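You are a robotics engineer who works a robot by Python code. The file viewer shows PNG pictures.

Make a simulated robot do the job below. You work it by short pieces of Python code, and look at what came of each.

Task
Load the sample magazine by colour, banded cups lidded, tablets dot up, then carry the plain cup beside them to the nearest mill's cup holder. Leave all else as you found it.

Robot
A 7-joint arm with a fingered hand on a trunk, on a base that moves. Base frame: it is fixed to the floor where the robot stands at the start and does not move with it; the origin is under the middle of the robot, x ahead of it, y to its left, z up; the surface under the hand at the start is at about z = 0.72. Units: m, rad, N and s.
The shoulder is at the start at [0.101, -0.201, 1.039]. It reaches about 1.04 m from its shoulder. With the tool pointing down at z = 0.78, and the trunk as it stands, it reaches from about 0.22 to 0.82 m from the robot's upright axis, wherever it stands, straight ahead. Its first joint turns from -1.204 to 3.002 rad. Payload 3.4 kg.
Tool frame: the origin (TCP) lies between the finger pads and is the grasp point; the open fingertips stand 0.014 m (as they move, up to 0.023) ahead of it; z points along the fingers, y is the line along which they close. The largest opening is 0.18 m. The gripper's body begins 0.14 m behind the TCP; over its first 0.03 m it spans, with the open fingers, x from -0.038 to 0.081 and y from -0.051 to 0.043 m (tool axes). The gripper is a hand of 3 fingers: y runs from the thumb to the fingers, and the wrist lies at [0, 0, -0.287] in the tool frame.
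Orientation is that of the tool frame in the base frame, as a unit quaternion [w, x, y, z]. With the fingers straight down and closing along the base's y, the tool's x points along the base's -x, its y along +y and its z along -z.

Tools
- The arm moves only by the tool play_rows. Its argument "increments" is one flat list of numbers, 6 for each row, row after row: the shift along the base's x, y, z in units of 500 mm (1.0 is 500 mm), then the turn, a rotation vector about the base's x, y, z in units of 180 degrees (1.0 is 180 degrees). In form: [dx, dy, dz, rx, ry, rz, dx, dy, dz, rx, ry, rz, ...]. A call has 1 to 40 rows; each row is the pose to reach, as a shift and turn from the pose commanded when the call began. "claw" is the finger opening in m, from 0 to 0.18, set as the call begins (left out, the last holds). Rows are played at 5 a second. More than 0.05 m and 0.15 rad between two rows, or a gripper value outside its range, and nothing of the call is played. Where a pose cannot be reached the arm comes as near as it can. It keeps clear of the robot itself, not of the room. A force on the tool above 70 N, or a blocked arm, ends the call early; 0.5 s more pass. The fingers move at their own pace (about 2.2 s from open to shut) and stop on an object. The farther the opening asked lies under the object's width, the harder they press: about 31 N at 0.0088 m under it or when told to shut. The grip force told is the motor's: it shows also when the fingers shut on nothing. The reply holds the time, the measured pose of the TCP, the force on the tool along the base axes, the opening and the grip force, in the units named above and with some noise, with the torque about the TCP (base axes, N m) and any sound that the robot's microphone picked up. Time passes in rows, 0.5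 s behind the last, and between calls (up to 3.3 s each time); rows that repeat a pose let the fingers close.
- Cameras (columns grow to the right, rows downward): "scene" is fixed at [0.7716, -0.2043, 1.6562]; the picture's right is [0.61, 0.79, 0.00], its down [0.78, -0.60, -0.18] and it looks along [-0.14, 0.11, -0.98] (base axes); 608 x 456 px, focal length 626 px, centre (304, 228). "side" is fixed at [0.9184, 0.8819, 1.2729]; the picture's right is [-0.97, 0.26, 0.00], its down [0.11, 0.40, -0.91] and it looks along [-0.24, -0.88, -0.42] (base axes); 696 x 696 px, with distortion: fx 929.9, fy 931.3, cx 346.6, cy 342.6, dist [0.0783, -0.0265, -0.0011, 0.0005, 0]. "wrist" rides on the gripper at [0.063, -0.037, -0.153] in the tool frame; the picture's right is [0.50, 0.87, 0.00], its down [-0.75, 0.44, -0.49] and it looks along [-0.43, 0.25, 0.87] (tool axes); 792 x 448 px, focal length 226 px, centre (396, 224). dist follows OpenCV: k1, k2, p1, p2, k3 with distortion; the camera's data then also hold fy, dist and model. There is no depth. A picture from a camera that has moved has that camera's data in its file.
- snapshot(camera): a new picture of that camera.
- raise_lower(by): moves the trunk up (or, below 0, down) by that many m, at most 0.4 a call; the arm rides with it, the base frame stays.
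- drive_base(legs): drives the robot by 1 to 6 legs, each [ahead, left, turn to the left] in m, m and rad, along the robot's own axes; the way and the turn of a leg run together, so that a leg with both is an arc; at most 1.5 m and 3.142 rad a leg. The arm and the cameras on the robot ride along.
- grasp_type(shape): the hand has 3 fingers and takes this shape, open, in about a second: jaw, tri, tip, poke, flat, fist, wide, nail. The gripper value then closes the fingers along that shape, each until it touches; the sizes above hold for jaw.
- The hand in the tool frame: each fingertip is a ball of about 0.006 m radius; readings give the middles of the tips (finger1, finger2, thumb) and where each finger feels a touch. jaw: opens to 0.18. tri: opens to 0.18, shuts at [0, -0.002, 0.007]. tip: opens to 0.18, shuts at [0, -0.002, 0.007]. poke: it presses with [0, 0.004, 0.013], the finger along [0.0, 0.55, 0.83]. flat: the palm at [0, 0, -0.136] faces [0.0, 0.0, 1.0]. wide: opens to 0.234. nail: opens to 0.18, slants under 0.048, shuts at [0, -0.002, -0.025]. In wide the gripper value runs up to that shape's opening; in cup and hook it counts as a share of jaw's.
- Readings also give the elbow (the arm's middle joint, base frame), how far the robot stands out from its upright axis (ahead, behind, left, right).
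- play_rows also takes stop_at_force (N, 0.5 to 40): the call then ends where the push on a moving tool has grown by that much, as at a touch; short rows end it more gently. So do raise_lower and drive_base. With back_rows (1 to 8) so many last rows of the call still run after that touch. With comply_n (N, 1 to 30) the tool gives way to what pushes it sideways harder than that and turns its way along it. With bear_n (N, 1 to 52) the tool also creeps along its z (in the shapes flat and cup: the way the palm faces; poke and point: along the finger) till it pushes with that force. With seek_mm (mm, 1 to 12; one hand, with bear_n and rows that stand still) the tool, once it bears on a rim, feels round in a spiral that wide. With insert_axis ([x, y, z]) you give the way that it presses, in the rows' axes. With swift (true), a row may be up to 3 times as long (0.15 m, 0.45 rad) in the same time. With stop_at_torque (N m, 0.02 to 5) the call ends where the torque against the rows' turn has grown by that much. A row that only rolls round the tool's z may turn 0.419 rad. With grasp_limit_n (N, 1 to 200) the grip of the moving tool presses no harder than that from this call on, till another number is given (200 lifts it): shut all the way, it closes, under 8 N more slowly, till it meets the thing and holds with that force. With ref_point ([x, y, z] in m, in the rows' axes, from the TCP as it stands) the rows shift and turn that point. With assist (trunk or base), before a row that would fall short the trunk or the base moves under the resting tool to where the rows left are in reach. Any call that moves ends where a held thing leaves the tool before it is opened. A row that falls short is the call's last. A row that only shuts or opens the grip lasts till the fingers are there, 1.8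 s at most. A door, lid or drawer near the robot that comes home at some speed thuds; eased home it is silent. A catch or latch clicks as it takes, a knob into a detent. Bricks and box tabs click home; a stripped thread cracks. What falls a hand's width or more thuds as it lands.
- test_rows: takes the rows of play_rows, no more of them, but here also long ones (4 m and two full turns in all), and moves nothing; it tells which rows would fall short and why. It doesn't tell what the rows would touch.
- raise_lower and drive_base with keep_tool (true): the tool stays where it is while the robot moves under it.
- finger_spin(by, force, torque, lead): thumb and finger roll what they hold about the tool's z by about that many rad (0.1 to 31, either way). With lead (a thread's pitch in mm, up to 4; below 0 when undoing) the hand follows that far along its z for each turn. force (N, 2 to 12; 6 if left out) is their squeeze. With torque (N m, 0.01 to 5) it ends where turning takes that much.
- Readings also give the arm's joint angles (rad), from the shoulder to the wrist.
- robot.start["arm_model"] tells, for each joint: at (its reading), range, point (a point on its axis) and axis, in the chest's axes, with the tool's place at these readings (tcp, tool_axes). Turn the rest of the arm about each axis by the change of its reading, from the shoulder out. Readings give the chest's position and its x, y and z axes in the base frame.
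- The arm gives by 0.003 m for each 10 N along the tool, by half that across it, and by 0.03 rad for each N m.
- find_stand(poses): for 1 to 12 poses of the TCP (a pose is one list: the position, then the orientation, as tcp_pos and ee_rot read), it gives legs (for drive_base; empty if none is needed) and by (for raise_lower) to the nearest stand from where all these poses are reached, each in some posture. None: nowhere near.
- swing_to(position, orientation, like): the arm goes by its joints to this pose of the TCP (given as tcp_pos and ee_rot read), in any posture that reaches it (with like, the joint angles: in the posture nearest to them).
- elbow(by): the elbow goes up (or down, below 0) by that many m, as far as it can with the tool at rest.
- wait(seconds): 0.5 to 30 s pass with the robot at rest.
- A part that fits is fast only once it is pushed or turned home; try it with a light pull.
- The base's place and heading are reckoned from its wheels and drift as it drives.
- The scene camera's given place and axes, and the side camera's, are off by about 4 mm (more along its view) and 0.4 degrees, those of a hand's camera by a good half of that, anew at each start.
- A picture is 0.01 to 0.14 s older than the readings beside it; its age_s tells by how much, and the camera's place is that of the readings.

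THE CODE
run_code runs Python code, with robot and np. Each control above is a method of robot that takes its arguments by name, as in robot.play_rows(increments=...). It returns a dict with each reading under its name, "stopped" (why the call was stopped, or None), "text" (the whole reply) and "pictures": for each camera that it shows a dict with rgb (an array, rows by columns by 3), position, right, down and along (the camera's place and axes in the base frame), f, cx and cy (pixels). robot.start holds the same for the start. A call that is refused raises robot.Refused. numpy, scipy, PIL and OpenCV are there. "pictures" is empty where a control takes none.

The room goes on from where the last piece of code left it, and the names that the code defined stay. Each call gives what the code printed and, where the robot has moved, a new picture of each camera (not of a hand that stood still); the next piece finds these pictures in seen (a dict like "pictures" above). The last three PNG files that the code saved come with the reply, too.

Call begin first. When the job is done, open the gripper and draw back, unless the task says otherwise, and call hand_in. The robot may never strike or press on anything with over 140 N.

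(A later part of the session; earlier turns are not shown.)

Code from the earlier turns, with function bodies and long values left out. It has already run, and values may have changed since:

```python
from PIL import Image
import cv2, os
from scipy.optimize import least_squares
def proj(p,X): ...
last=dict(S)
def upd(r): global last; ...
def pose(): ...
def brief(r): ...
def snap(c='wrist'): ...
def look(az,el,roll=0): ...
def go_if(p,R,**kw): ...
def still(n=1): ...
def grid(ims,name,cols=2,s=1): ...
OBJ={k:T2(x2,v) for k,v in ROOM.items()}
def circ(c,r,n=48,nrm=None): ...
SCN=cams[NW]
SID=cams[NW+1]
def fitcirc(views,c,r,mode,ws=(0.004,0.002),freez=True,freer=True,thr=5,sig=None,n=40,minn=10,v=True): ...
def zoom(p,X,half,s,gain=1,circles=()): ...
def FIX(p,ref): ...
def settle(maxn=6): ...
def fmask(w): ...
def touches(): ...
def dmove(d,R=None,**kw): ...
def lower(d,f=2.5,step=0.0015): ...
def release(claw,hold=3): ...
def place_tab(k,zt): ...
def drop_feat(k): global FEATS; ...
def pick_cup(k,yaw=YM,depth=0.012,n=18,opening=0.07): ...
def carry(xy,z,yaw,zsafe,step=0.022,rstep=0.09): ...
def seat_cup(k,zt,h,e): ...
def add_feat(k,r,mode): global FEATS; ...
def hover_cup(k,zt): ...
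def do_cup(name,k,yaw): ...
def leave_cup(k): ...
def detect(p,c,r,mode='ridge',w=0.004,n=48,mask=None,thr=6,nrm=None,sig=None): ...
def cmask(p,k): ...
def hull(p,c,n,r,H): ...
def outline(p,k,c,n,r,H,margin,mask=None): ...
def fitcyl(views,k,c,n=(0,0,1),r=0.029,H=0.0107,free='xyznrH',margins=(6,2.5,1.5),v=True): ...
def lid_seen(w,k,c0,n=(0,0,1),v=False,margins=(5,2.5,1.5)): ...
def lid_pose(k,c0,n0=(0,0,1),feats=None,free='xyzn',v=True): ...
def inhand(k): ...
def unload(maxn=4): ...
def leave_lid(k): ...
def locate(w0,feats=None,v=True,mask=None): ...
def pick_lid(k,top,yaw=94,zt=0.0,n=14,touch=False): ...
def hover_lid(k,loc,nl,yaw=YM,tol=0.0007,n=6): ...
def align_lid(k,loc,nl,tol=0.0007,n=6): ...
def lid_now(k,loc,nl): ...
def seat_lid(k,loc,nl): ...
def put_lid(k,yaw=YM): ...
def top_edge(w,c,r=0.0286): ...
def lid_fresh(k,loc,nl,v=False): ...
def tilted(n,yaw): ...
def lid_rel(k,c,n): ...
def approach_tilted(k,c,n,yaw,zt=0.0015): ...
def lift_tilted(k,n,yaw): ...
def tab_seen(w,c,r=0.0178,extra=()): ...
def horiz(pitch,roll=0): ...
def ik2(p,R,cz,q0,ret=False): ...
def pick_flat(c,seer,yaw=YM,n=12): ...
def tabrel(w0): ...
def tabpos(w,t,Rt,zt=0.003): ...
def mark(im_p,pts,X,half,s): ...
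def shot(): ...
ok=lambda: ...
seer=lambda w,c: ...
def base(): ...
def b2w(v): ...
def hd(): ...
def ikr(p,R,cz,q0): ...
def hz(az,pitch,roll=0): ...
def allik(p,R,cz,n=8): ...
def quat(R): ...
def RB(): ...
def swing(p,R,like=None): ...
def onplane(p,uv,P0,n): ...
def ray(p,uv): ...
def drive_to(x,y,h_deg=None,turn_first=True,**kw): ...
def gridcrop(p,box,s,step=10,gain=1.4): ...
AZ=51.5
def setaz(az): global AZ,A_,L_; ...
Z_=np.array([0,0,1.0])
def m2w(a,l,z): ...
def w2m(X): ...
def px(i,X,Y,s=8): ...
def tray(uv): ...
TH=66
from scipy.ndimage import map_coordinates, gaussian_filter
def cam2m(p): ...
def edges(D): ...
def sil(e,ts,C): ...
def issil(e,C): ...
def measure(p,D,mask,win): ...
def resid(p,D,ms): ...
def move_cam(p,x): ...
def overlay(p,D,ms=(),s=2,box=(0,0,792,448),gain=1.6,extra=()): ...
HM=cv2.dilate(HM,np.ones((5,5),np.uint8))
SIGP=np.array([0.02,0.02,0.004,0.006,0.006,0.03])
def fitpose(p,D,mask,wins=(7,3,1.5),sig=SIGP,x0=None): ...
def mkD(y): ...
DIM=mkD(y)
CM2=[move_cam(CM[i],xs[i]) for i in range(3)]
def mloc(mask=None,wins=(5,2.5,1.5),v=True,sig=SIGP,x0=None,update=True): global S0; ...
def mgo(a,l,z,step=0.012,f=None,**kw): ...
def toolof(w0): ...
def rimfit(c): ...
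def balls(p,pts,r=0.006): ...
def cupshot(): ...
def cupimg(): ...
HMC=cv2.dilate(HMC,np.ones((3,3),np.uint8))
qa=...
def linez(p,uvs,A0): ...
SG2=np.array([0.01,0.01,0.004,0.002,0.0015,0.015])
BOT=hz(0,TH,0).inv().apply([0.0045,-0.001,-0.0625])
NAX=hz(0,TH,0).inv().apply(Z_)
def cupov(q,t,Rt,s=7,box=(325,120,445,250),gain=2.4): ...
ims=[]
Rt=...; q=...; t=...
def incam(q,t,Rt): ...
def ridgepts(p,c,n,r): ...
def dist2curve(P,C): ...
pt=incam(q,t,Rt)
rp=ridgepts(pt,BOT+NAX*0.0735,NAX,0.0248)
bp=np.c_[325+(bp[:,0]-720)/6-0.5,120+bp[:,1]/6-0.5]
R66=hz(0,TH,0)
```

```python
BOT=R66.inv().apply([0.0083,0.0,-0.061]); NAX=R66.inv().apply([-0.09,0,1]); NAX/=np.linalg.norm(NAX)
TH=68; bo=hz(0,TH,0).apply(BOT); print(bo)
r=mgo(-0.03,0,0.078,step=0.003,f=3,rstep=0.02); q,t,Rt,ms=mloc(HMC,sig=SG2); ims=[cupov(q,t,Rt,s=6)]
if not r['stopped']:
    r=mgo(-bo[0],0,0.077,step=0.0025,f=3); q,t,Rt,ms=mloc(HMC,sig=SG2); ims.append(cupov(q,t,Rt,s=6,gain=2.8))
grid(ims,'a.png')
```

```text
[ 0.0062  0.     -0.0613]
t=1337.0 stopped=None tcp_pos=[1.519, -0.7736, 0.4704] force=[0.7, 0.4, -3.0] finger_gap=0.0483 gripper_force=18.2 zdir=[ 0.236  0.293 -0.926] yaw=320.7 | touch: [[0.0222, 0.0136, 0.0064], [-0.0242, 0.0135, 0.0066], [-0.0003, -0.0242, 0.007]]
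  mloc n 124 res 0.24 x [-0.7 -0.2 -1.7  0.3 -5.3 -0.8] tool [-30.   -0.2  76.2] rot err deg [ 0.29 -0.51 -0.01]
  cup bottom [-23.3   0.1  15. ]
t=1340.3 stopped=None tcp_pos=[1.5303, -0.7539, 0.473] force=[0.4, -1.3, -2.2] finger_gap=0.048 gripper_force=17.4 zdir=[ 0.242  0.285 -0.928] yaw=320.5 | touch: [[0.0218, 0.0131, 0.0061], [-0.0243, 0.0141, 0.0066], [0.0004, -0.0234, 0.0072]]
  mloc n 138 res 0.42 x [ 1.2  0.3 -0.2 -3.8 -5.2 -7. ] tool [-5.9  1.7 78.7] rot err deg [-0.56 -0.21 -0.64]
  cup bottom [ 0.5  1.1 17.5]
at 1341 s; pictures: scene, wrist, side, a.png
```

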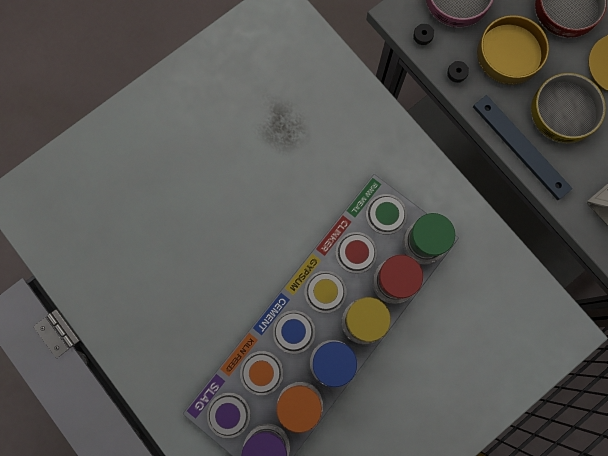

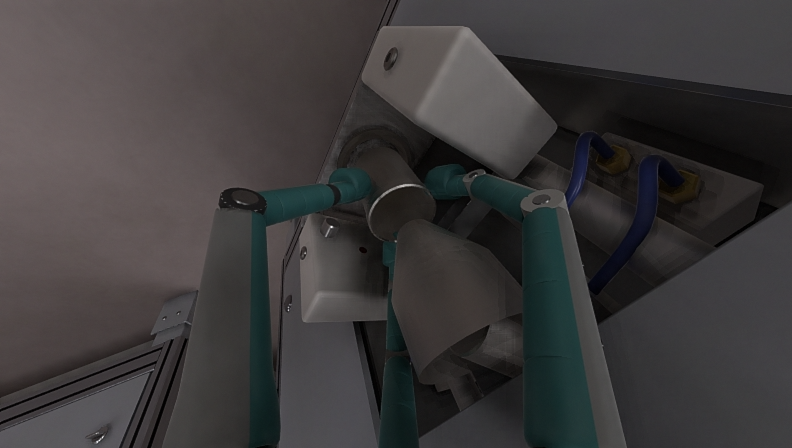

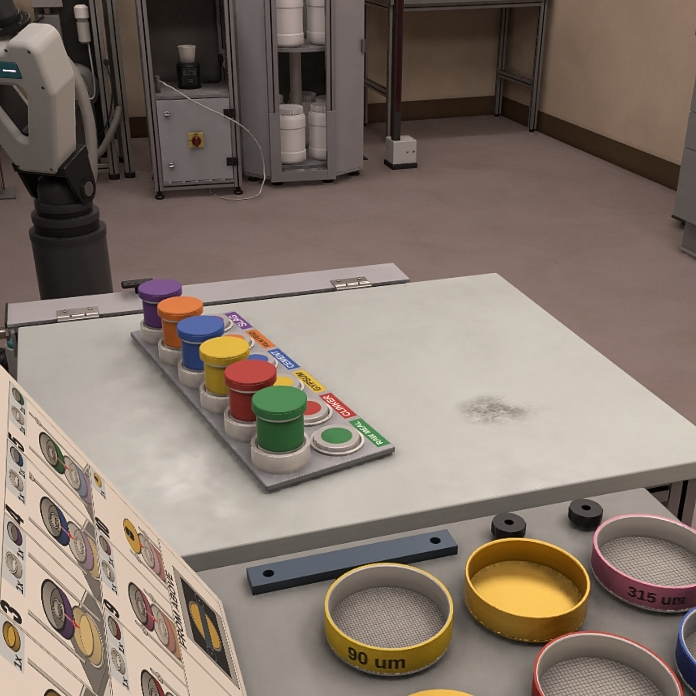

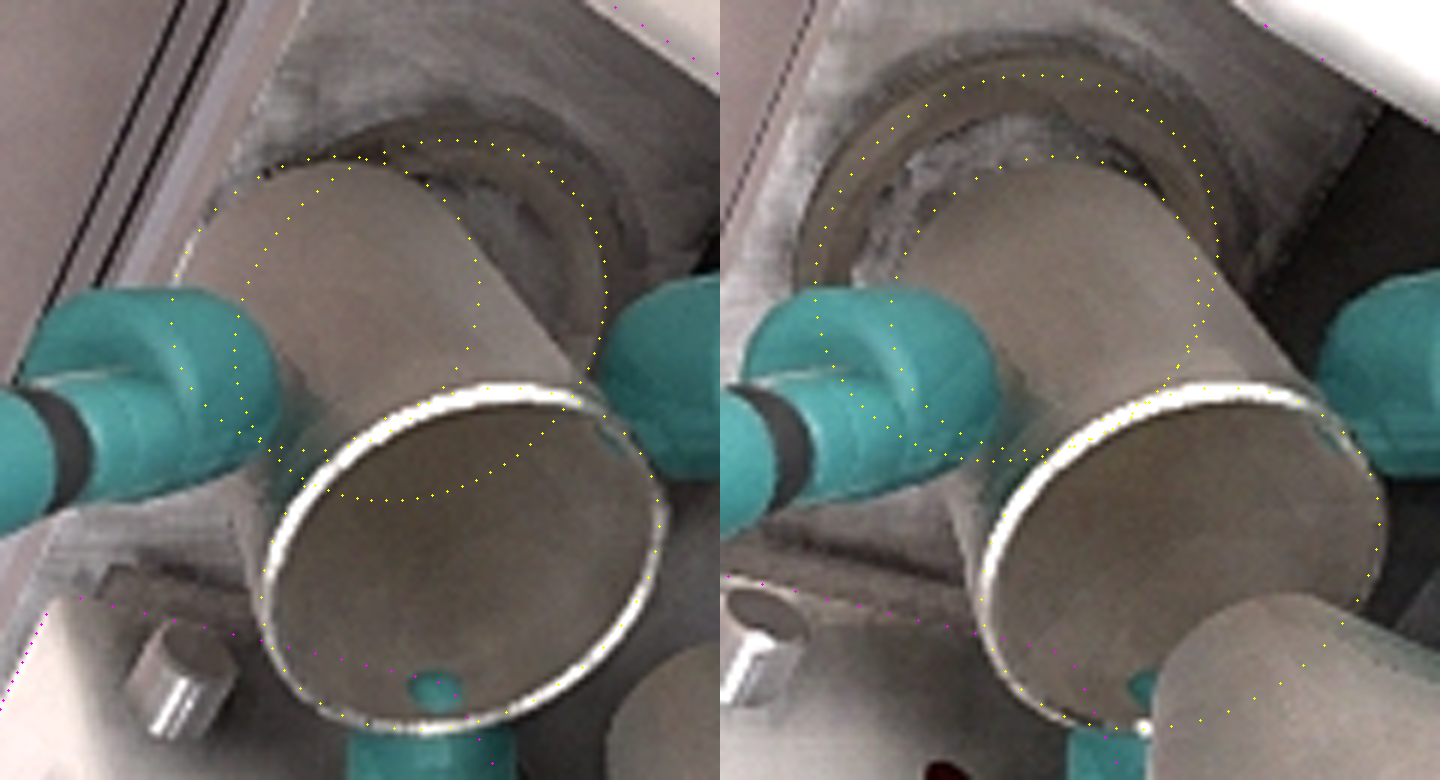

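```python
def issil(e,C):
    a,b,rho,n1,n2=e
    if n2 is None: return True
    v=C-(a+b)/2
    return (v@n1>rho)!=(v@n2>rho)
def sil(e,ts,C):
    a,b,rho,n1,n2=e; P=a+np.outer(ts,b-a); ax=(b-a)/np.linalg.norm(b-a)
    v=C-a; v=v-ax*(v@ax); d=np.linalg.norm(v); v/=d; n=np.cross(ax,v); n*=np.sign(n@(n1+(n2 if n2 is not None else 0)))
    k=rho/d; n=n*np.sqrt(1-k*k)+v*k
    return P+rho*n,n
q,t,Rt,ms=mloc(HMC,sig=SG2)
r=mgo(-bo[0],-0.0003,0.070,step=0.0015,f=3); q,t,Rt,ms=mloc(HMC,sig=SG2); brief(last)
grid([cupov(q,t,Rt,s=6,gain=2.8),overlay(q,DIM,ms,s=2,box=(270,0,660,360),gain=1.8)],'a.png')
```

```text
mloc n 138 res 0.42 x [-0.7  0.5 -0.7 -3.8 -5.1 -0.1] tool [-5.9  1.8 78.7] rot err deg [-0.55 -0.21 -0.65]
t=1342.8 stopped=None tcp_pos=[1.5328, -0.7563, 0.4651] force=[0.1, -0.2, -2.7] finger_gap=0.048 gripper_force=18.0 zdir=[ 0.231  0.289 -0.929] yaw=321.0 | touch: [[0.0218, 0.0139, 0.0062], [-0.0239, 0.0136, 0.0066], [-0.0001, -0.0236, 0.008]]
  mloc n 129 res 0.31 x [-0.8  0.2 -1.8 -2.3 -6.6 -2.4] tool [-5.9 -0.2 69.7] rot err deg [-0.07 -0.11 -0.21]
t=1343.3 stopped=None tcp_pos=[1.5327, -0.7563, 0.465] force=[0.5, -0.4, -1.6] mean force=[0.52, 0.22, -1.72] finger_gap=0.048 gripper_force=17.8 zdir=[ 0.233  0.288 -0.929] yaw=321.0 | touch: [[0.022, 0.0137, 0.0062], [-0.0243, 0.0137, 0.0063], [0.0006, -0.024, 0.0072]]
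  cup bottom [ 0.4 -0.3  8.4]
at 1343 s; pictures: scene, wrist, side, a.png
```

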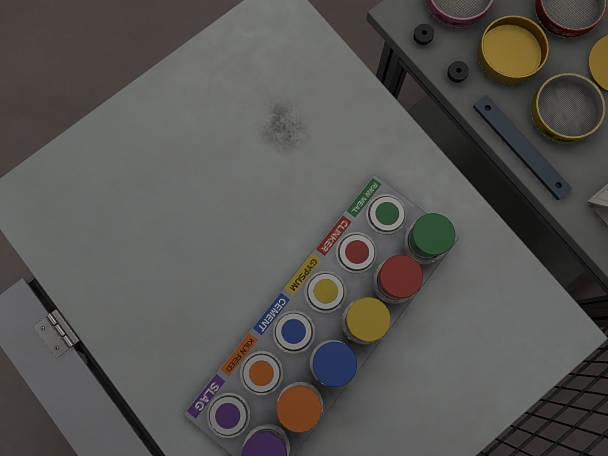

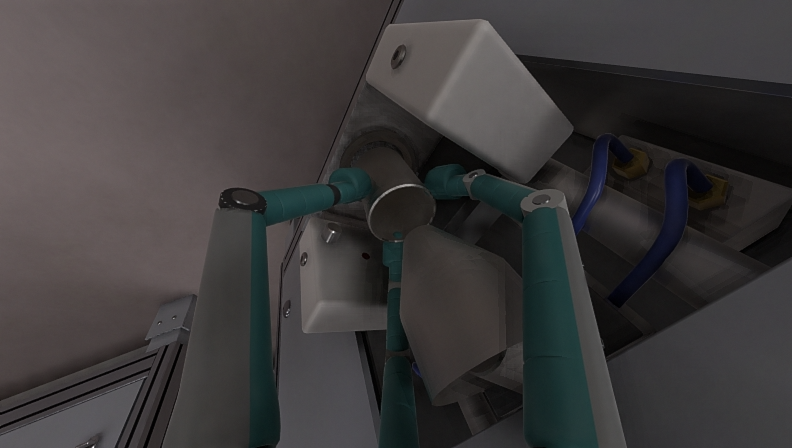

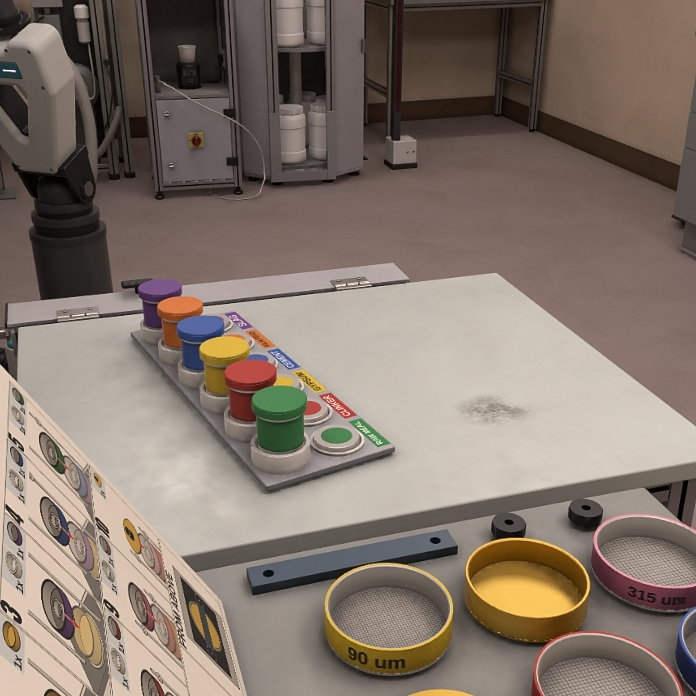

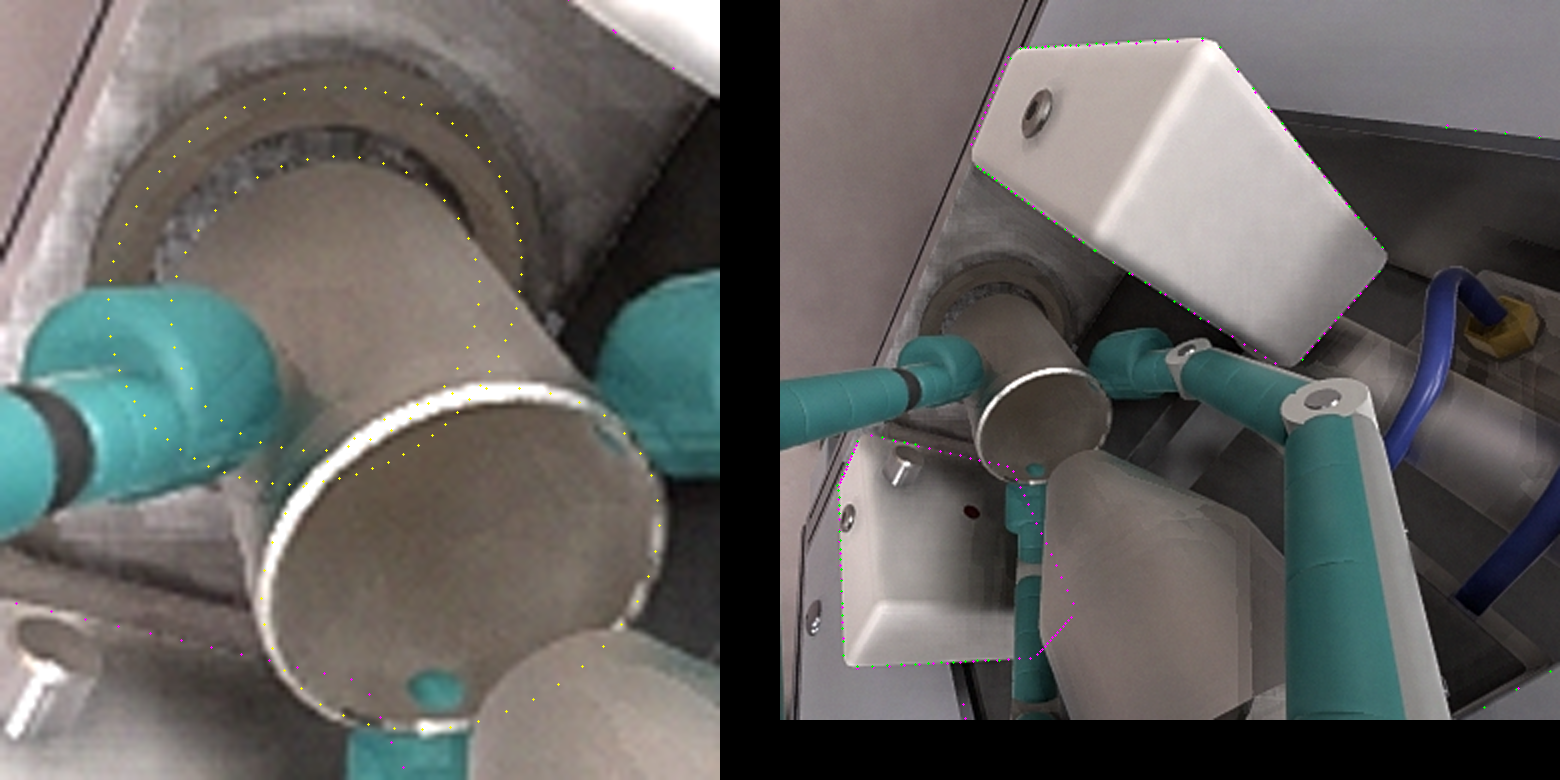

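```python
st=lower(0.0105,f=3.0,step=0.001); q,t,Rt,ms=mloc(HMC,sig=SG2)
grid([cupov(q,t,Rt,s=6,gain=2.8),overlay(q,DIM,(),s=2,box=(270,0,660,360),gain=1.8)],'a.png')
```

```text
lower: stopped in row 7: the force on the tool changed by as much a
t=1345.7 stopped=None tcp_pos=[1.533, -0.7545, 0.4622] force=[-0.3, 0.2, -0.6] mean force=[0.05, -0.33, -0.4] finger_gap=0.0481 gripper_force=18.1 zdir=[ 0.233  0.288 -0.929] yaw=321.0 | touch: [[0.0222, 0.0137, 0.006], [-0.0222, 0.0155, 0.0066], [0.0002, -0.025, 0.0073]]
  mloc n 127 res 0.35 x [-0.7  1.  -0.5 -2.7 -2.1  2.5] tool [-6.   0.2 66.5] rot err deg [-0.11  0.14 -0.2 ]
  cup bottom [-0.   0.1  5.3]
at 1346 s; pictures: scene, wrist, side, a.png
```

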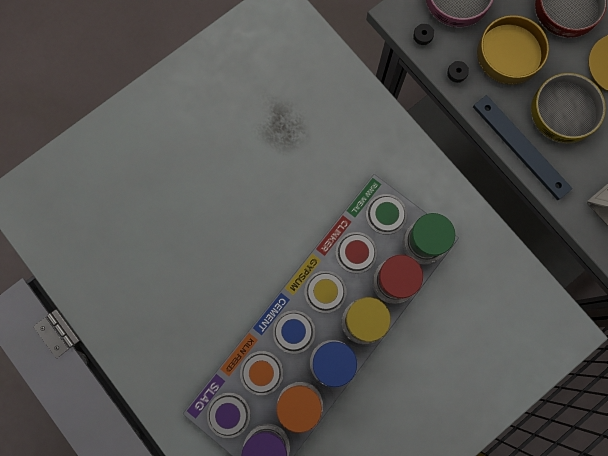

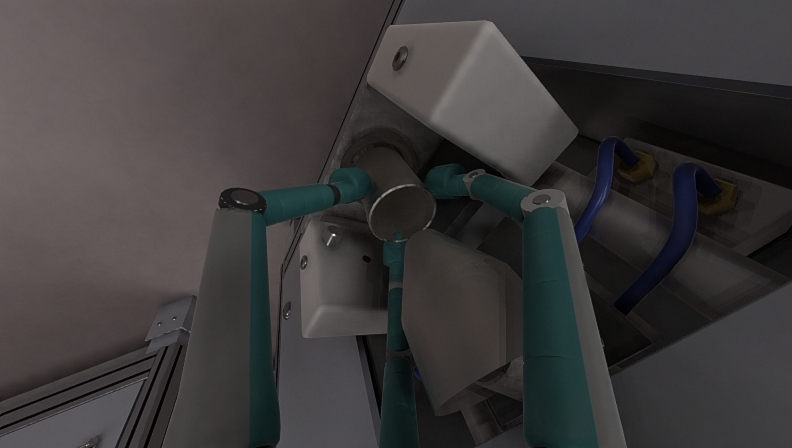

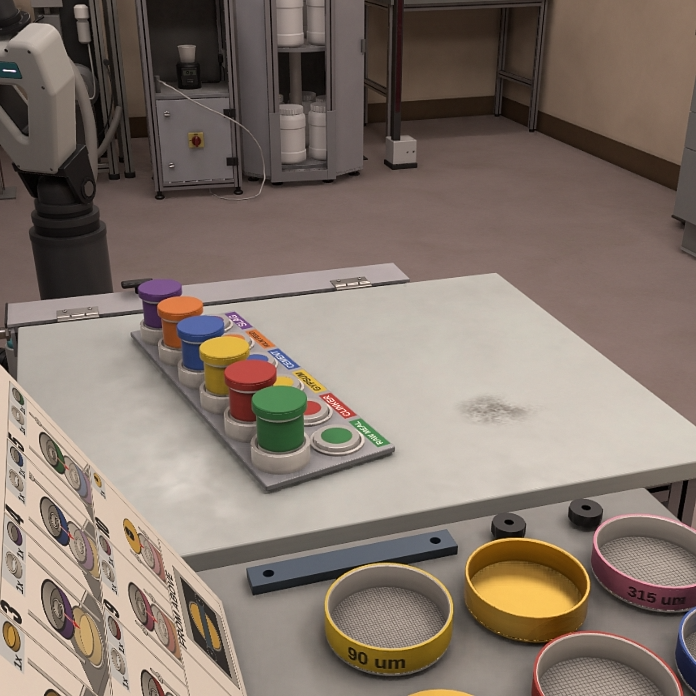

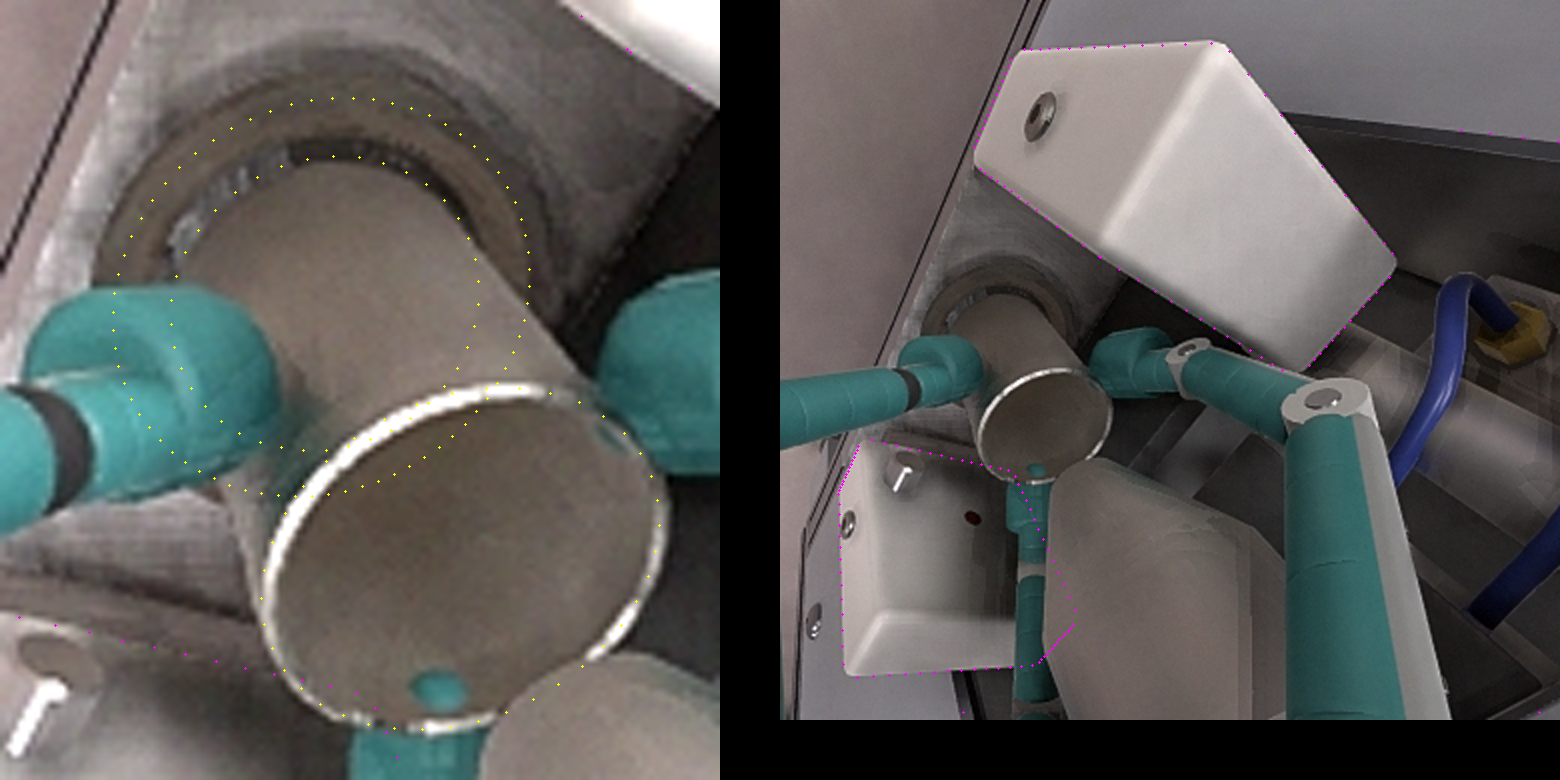

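```python
r=release(0.0545,4); print(last['fingertips'],last.get('touch')); q,t,Rt,ms=mloc(HMC,sig=SG2)
def seatov(q,s=6,box=(325,120,445,250),gain=2.8,z0=0.002):
    return overlay(q,DIM,(),s=s,box=box,gain=gain,extra=[circ(np.array([0,0,z0]),0.0245,40,None),circ(np.array([0,0,z0+0.0715]),0.0248,40,None)])
grid([seatov(q),overlay(q,DIM,(),s=2,box=(270,0,660,360),gain=1.8)],'a.png')
```

```text
t=1347.0 stopped=None tcp_pos=[1.5331, -0.7542, 0.4624] force=[0.5, 1.0, -0.3] mean force=[0.16, 0.29, -0.66] finger_gap=0.0548 gripper_force=0.1 zdir=[ 0.231  0.289 -0.929] yaw=321.0
[[0.0283, 0.0174, 0.0055], [-0.0291, 0.0179, 0.0068], [-0.0007, -0.0308, 0.0059]] None
  mloc n 127 res 0.32 x [-0.3  0.3 -0.4 -2.5 -2.7 -0.1] tool [-5.6  0.3 66.8] rot err deg [-0.11 -0.02 -0.18]
at 1347 s; pictures: scene, wrist, side, a.png
```

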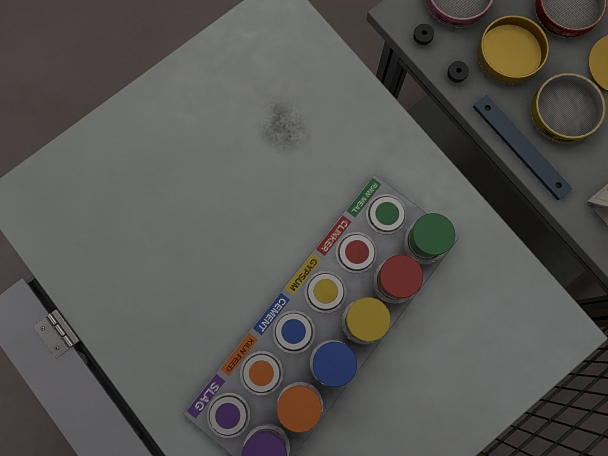

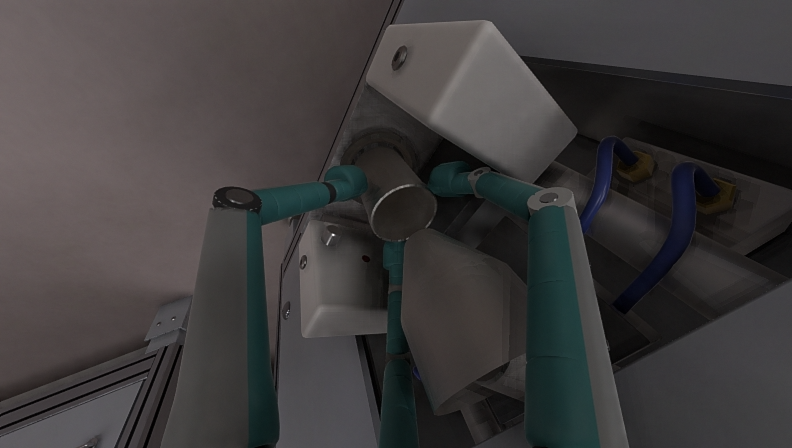

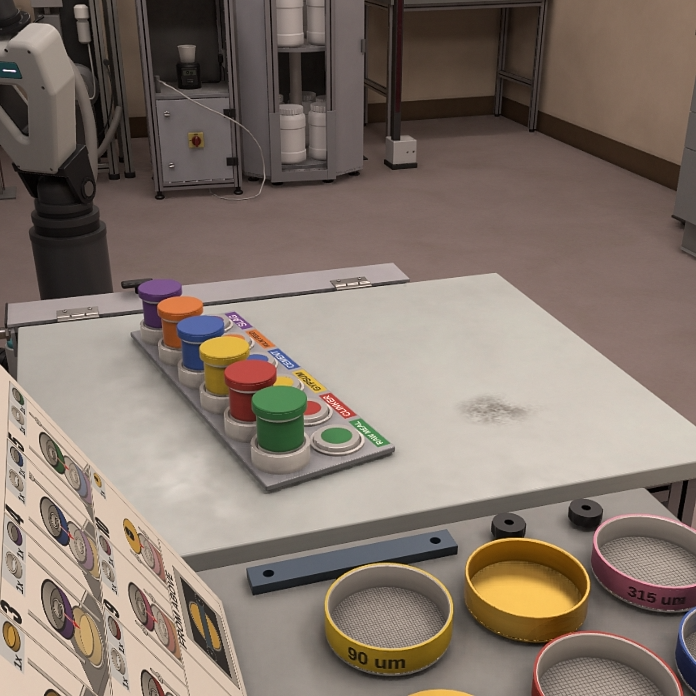

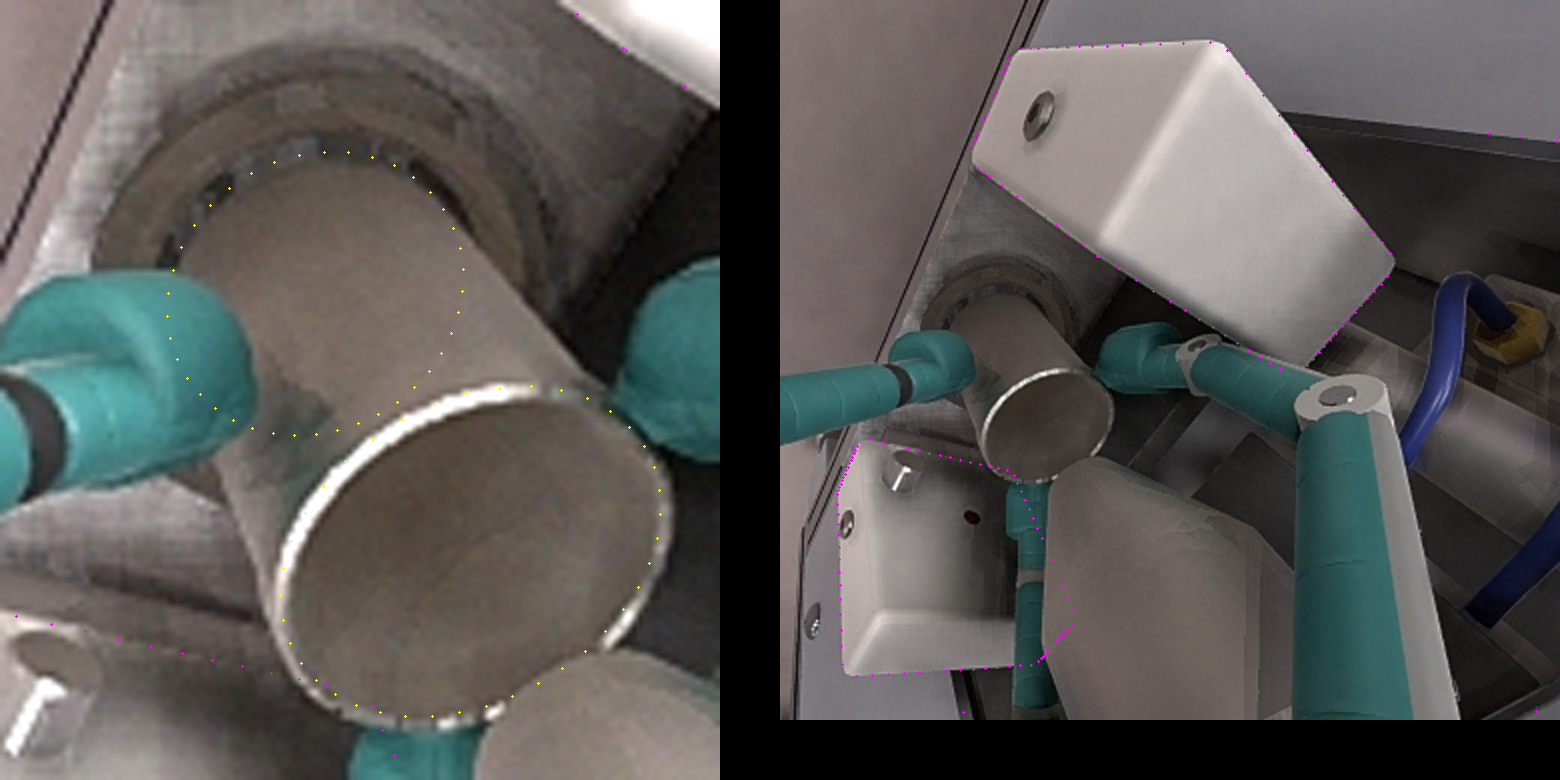

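```python
r=dmove([0,0,0.019],step=0.002,stop_at_force=2.5); settle(); q,t,Rt,ms=mloc(HMC,sig=SG2); ims=[seatov(q)]
if not r['stopped']:
    r=mgo(-0.065,0,0.087,step=0.004,f=2.5); q,t,Rt,ms=mloc(HM,sig=SG2); ims.append(seatov(q,box=(365,120,485,250)))
    if not r['stopped']:
        r=mgo(-0.17,0,0.09,step=0.015)
grid(ims,'a.png')
```

```text
t=1349.8 stopped=None tcp_pos=[1.5313, -0.7546, 0.4798] force=[-0.7, -1.2, 0.1] finger_gap=0.0539 gripper_force=0.0 zdir=[ 0.231  0.289 -0.929] yaw=321.0
  mloc n 143 res 0.38 x [-0.5  0.9  0.4 -3.1 -4.   0. ] tool [-6.1  0.8 85.6] rot err deg [-0.05 -0.01 -0.16]
t=1354.2 stopped=None tcp_pos=[1.4963, -0.8005, 0.4824] force=[0.5, -0.7, -0.3] finger_gap=0.0539 gripper_force=0.0 zdir=[ 0.231  0.289 -0.929] yaw=321.0
  mloc n 167 res 0.23 x [-1.2 -1.2 -0.8 -1.5 -4.8  4.7] tool [-65.8  -0.4  87.7] rot err deg [ 0.06 -0.14  0.13]
t=1357.1 stopped=None tcp_pos=[1.4281, -0.8813, 0.4844] force=[-0.5, 0.0, -0.6] finger_gap=0.0539 gripper_force=0.1 zdir=[ 0.238  0.297 -0.925] yaw=321.2
at 1358 s; pictures: scene, wrist, side, a.png
```

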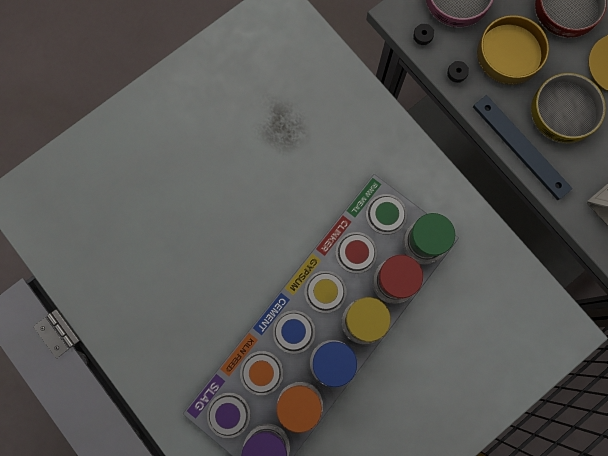

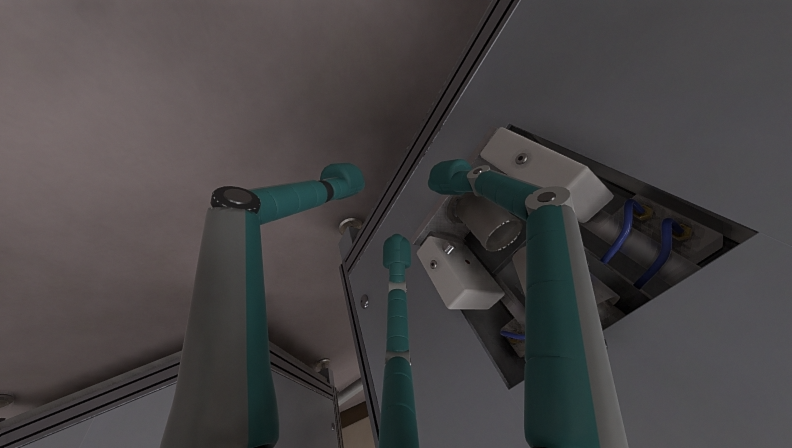

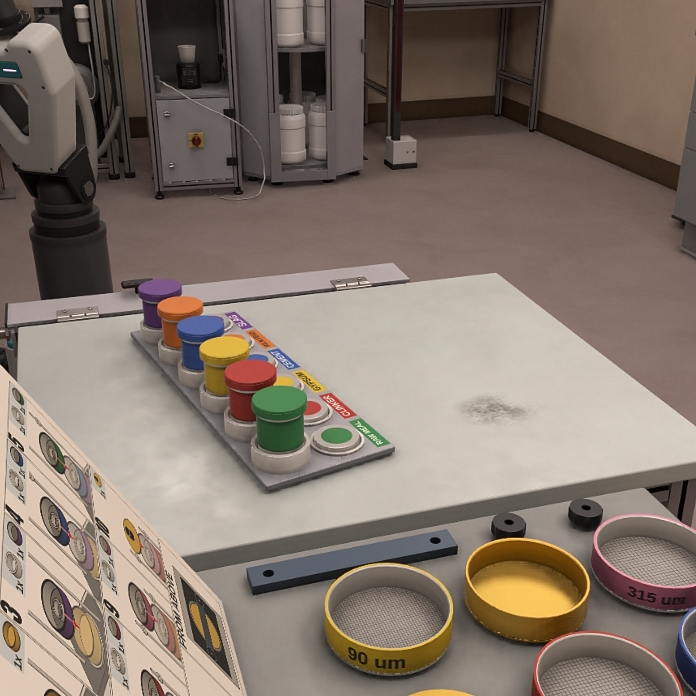

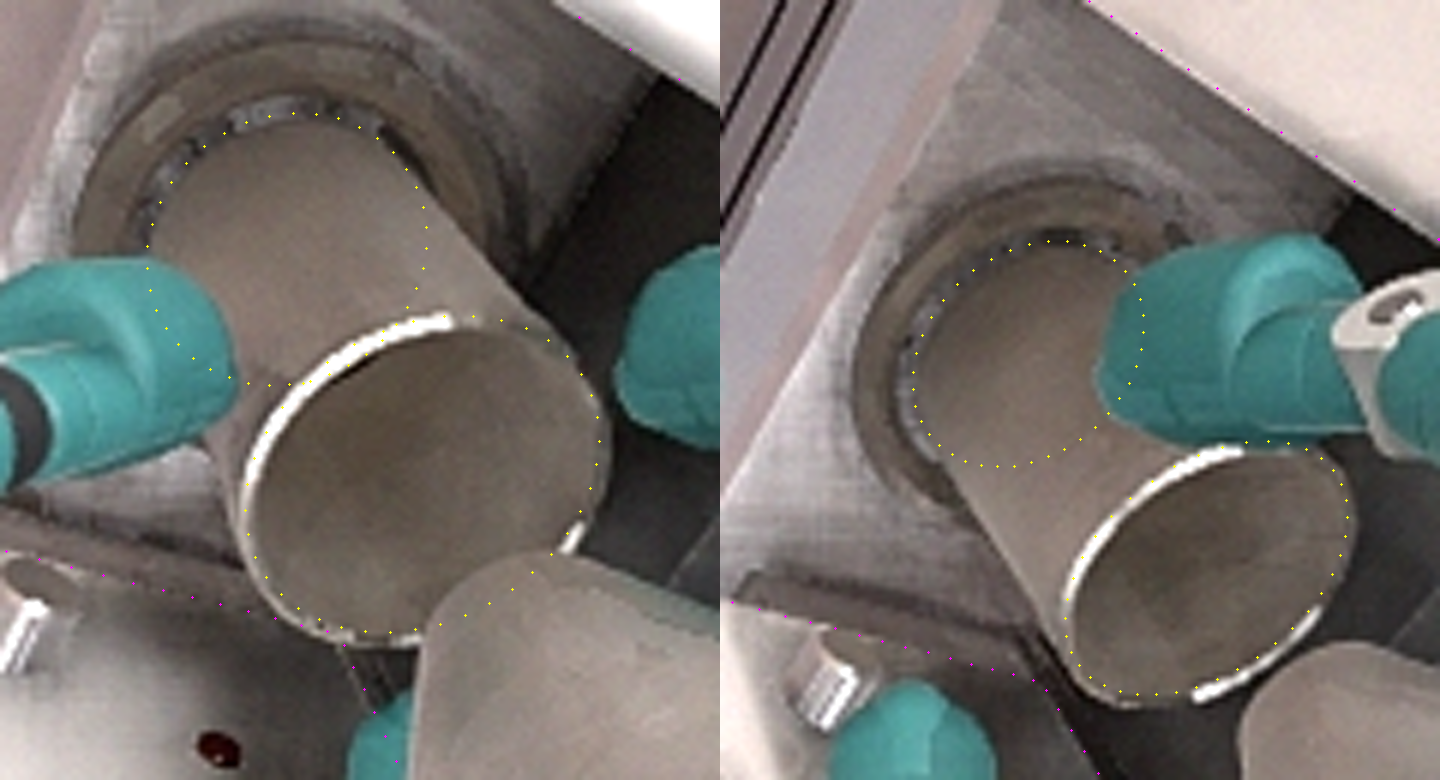

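```python
r=upd(robot.drive_base(legs=[[-0.2,0,0]])); brief(r)
Rv=look(AZ,-32,0); g=m2w(-0.24,0,0.06)
p,R=pose()
m,qq,P_=ikr(RB().inv().apply(g-np.r_[base()[:2],0]),RB().inv()*Rv,last['chest position'][2],np.array([0.6,0.5,-0.7,1.4,-1.4,-0.6,-2.0])); print(m,np.round(qq,2),w2m(p))
r=swing(m2w(-0.33,0,0.09),Rv,qq)
r=go_if(m2w(-0.16,0,0.05),Rv,step=0.02,claw=0.18); settle()
q,t,Rt,ms=mloc(fmask(snap()),wins=(8,4,2,1.5),sig=np.array([0.02,0.02,0.004,0.003,0.003,0.02]))
grid([overlay(q,DIM,(),s=6,box=(310,70,480,230),gain=1.8,extra=[circ(np.array([0,0,0.002]),0.0245,40,None),circ(np.array([0,0,0.0735]),0.0248,40,None)])],'a.png',cols=1)
```

```text
t=1359.4 stopped=None tcp_pos=[1.3116, -1.0396, 0.4849] force=[-0.2, -0.2, -0.6] finger_gap=0.0539 gripper_force=0.0 zdir=[ 0.24   0.294 -0.925] yaw=320.8
1.01 [ 0.56  0.61 -1.09  1.19 -1.57 -0.92 -1.68] [-0.3663 -0.009   0.09  ]
Traceback (most recent call last):
  File "code131", line 5, in <module>
    r=swing(m2w(-0.33,0,0.09),Rv,qq)
  File "code95", line 3, in swing
    r=upd(robot.swing_to(position=[float(x) for x in p],orientation=quat(R),**kw)); brief(r); print(r['joint angles'],r['stands out']); return r
          ~~~~~~~~~~~~~~^^^^^^^^^^^^^^^^^^^^^^^^^^^^^^^^^^^^^^^^^^^^^^^^^^^^^^^^^
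Refused: it found no way there; nothing moved
at 1359 s; pictures: scene, wrist, side
```

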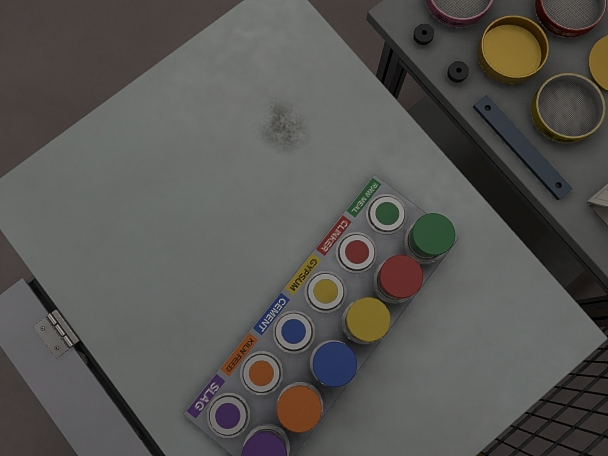

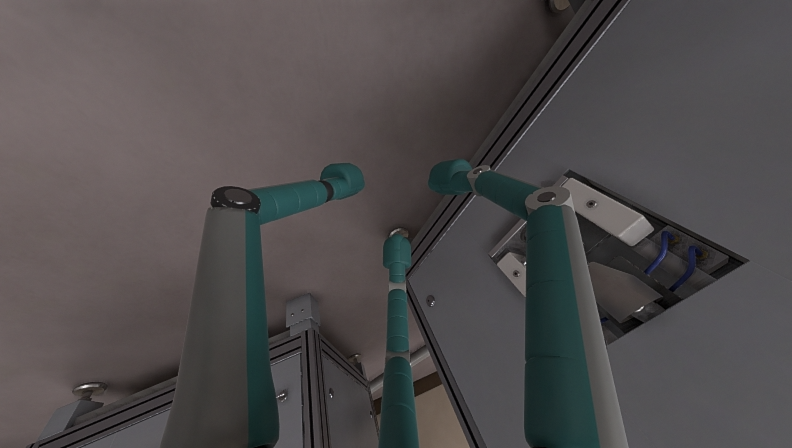

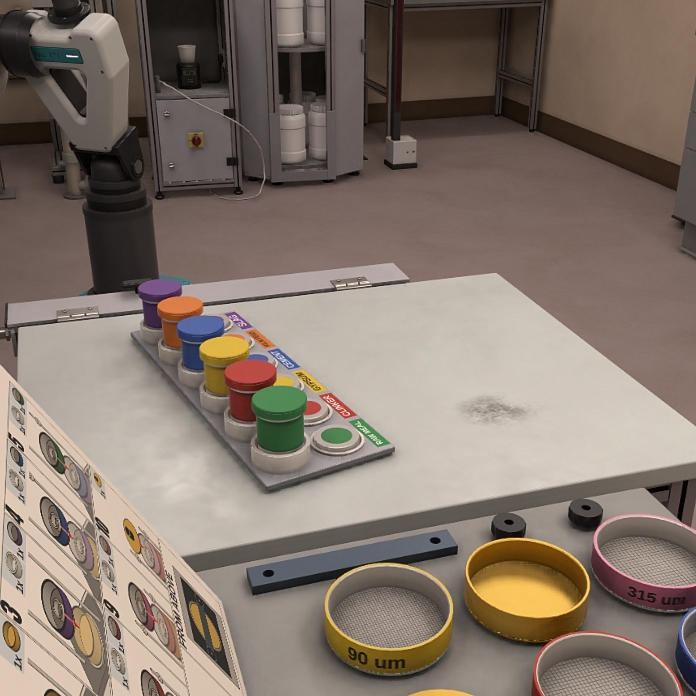

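```python
r=go_if(m2w(-0.28,0,0.09),hz(AZ,40,0),step=0.02,claw=0.18)
r=go_if(m2w(-0.20,0,0.06),hz(AZ+10,18,0),step=0.02); settle(); print(last['joint angles'])
mk=cv2.dilate(fmask(snap()),np.ones((21,21),np.uint8))
q,t,Rt,ms=mloc(mk,wins=(8,4,2,1.5),sig=np.array([0.02,0.02,0.004,0.003,0.003,0.02]))
u,v=proj(q,[0,0,0.06])[0]; box=(int(u-75),int(v-75),int(u+75),int(v+75))
im=overlay(q,DIM,(),s=7,box=box,gain=1.8,extra=[circ(np.array([0,0,0.002]),0.0245,40,None),circ(np.array([0,0,0.0735]),0.0248,40,None)])
up=proj(q,[0,0,0.1])[0]-proj(q,[0,0,0.0])[0]; ang=np.degrees(np.arctan2(up[0],-up[1]))
Image.fromarray(im).rotate(ang,resample=Image.BICUBIC).save('a.png')
```

```text
t=1361.2 stopped=None tcp_pos=[1.3566, -0.9674, 0.4847] force=[0.2, -0.3, -0.3] finger_gap=0.1799 gripper_force=0.0 zdir=[ 0.482  0.592 -0.646] yaw=320.7
t=1363.2 stopped=None tcp_pos=[1.4099, -0.9042, 0.4555] force=[-0.1, -0.2, -0.2] finger_gap=0.1799 gripper_force=0.0 zdir=[ 0.458  0.835 -0.306] yaw=331.2
[0.26, 0.216, -0.243, 1.449, -0.545, -0.077, 0.754]
  mloc n 210 res 0.2 x [-4.6 -6.   0.6 -3.4  1.5 17.8] tool [-203.7   -1.6   61.3] rot err deg [  4.9  -49.83  10.61]
at 1364 s; pictures: scene, wrist, side, a.png
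```

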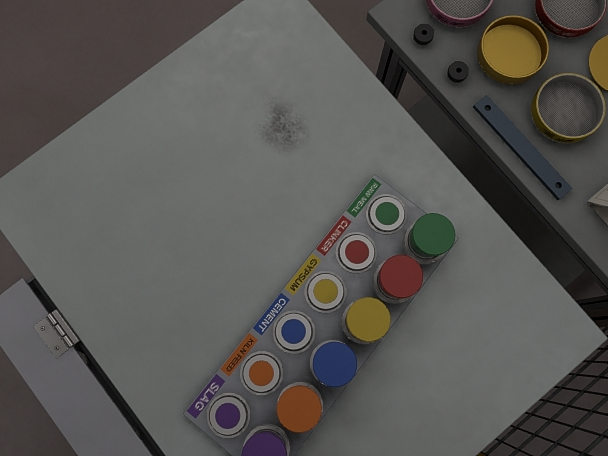

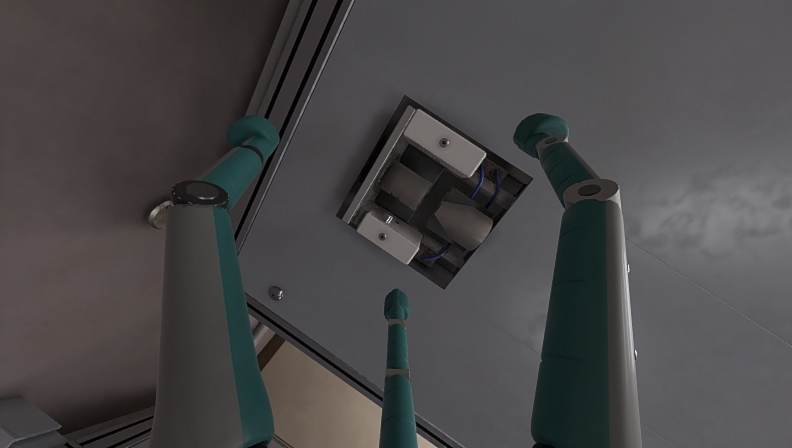

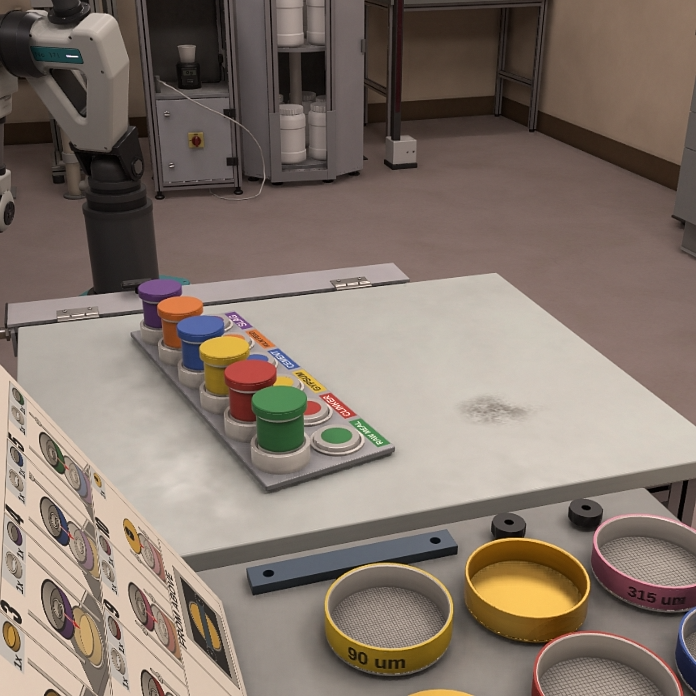

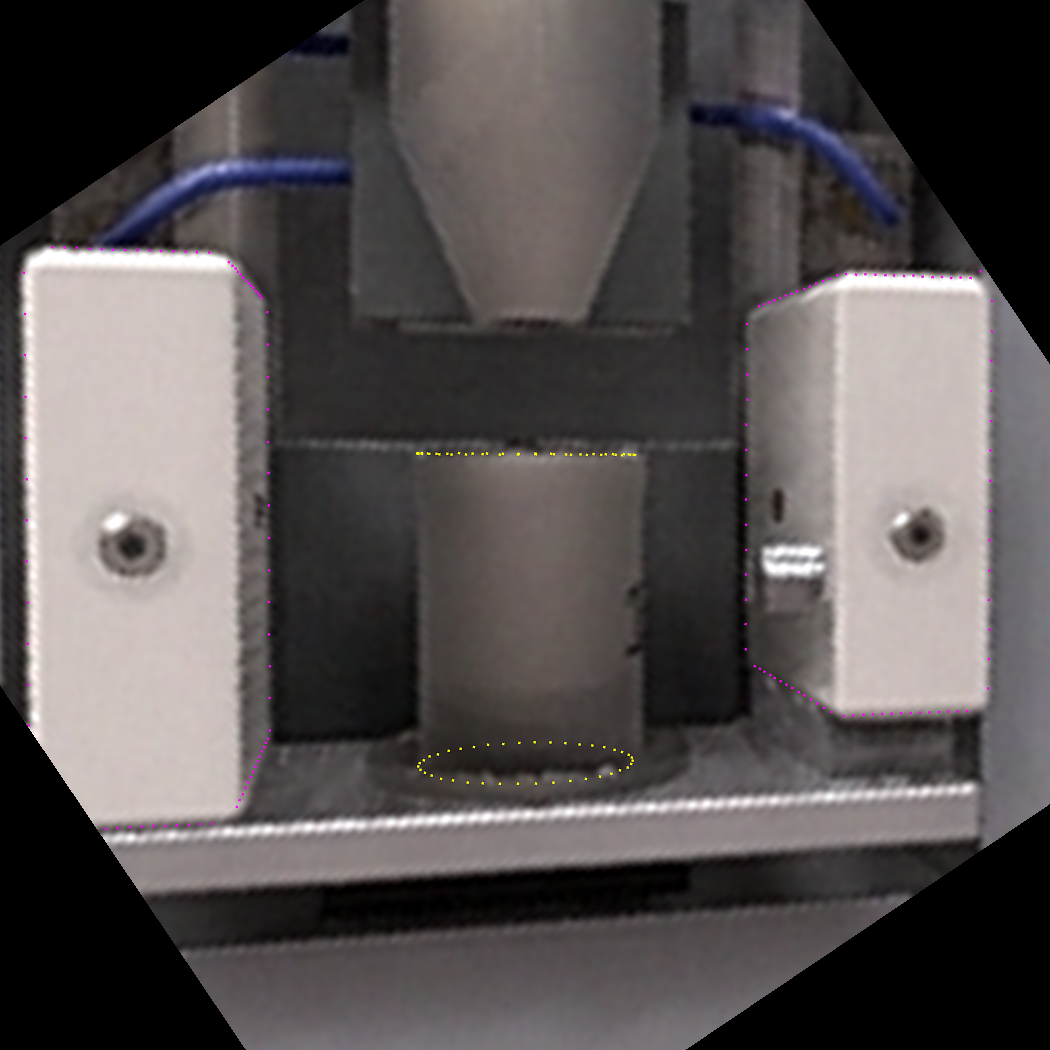

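```python
r=go_if(m2w(-0.32,0,0.12),hz(AZ+5,35,0),step=0.02)
r=upd(robot.wait(seconds=2)); print(last['finger_gap'],last.get('touch'),last['mean force'])
s_=FIX(snap('side'),SID); sc=FIX(snap('scene'),SCN); st=robot.start['pictures']
grid([st['side'],s_],'a.png'); grid([np.clip(st['scene']['rgb']*1.6,0,255).astype(np.uint8),np.clip(sc['rgb']*1.6,0,255).astype(np.uint8)],'b.png',s=1.25)
grid([zoom(sc,OBJ['tY']+[0.04,-0.03,0],150,3,gain=1.7),zoom(s_,OBJ['tY']+[0.03,0.03,0.02],150,3)],'c.png')
for k in 'GRYBOP':
    a_=fitcirc([(sc,None)],OBJ['d'+k],0.0171,'sat',freez=False,v=False); print(k,'tablet off ring centre mm',None if a_ is None else np.round((a_[0]-OBJ['t'+k])[:2]*1e3,1))
```

```text
t=1365.9 stopped=None tcp_pos=[1.3322, -0.9914, 0.5136] force=[0.2, 0.6, -0.1] finger_gap=0.1799 gripper_force=0.1 zdir=[ 0.472  0.668 -0.575] yaw=324.8
0.1799 None [0.08, -0.07, 0.03]
G tablet off ring centre mm [0.8 0.3]
R tablet off ring centre mm [0.6 0.6]
Y tablet off ring centre mm [-0.   0.3]
B tablet off ring centre mm [-0.8  0. ]
O tablet off ring centre mm [ 0.  -0.1]
P tablet off ring centre mm [-0.2 -0.4]
at 1368 s; pictures: scene, wrist, side, a.png, b.png, c.png
```

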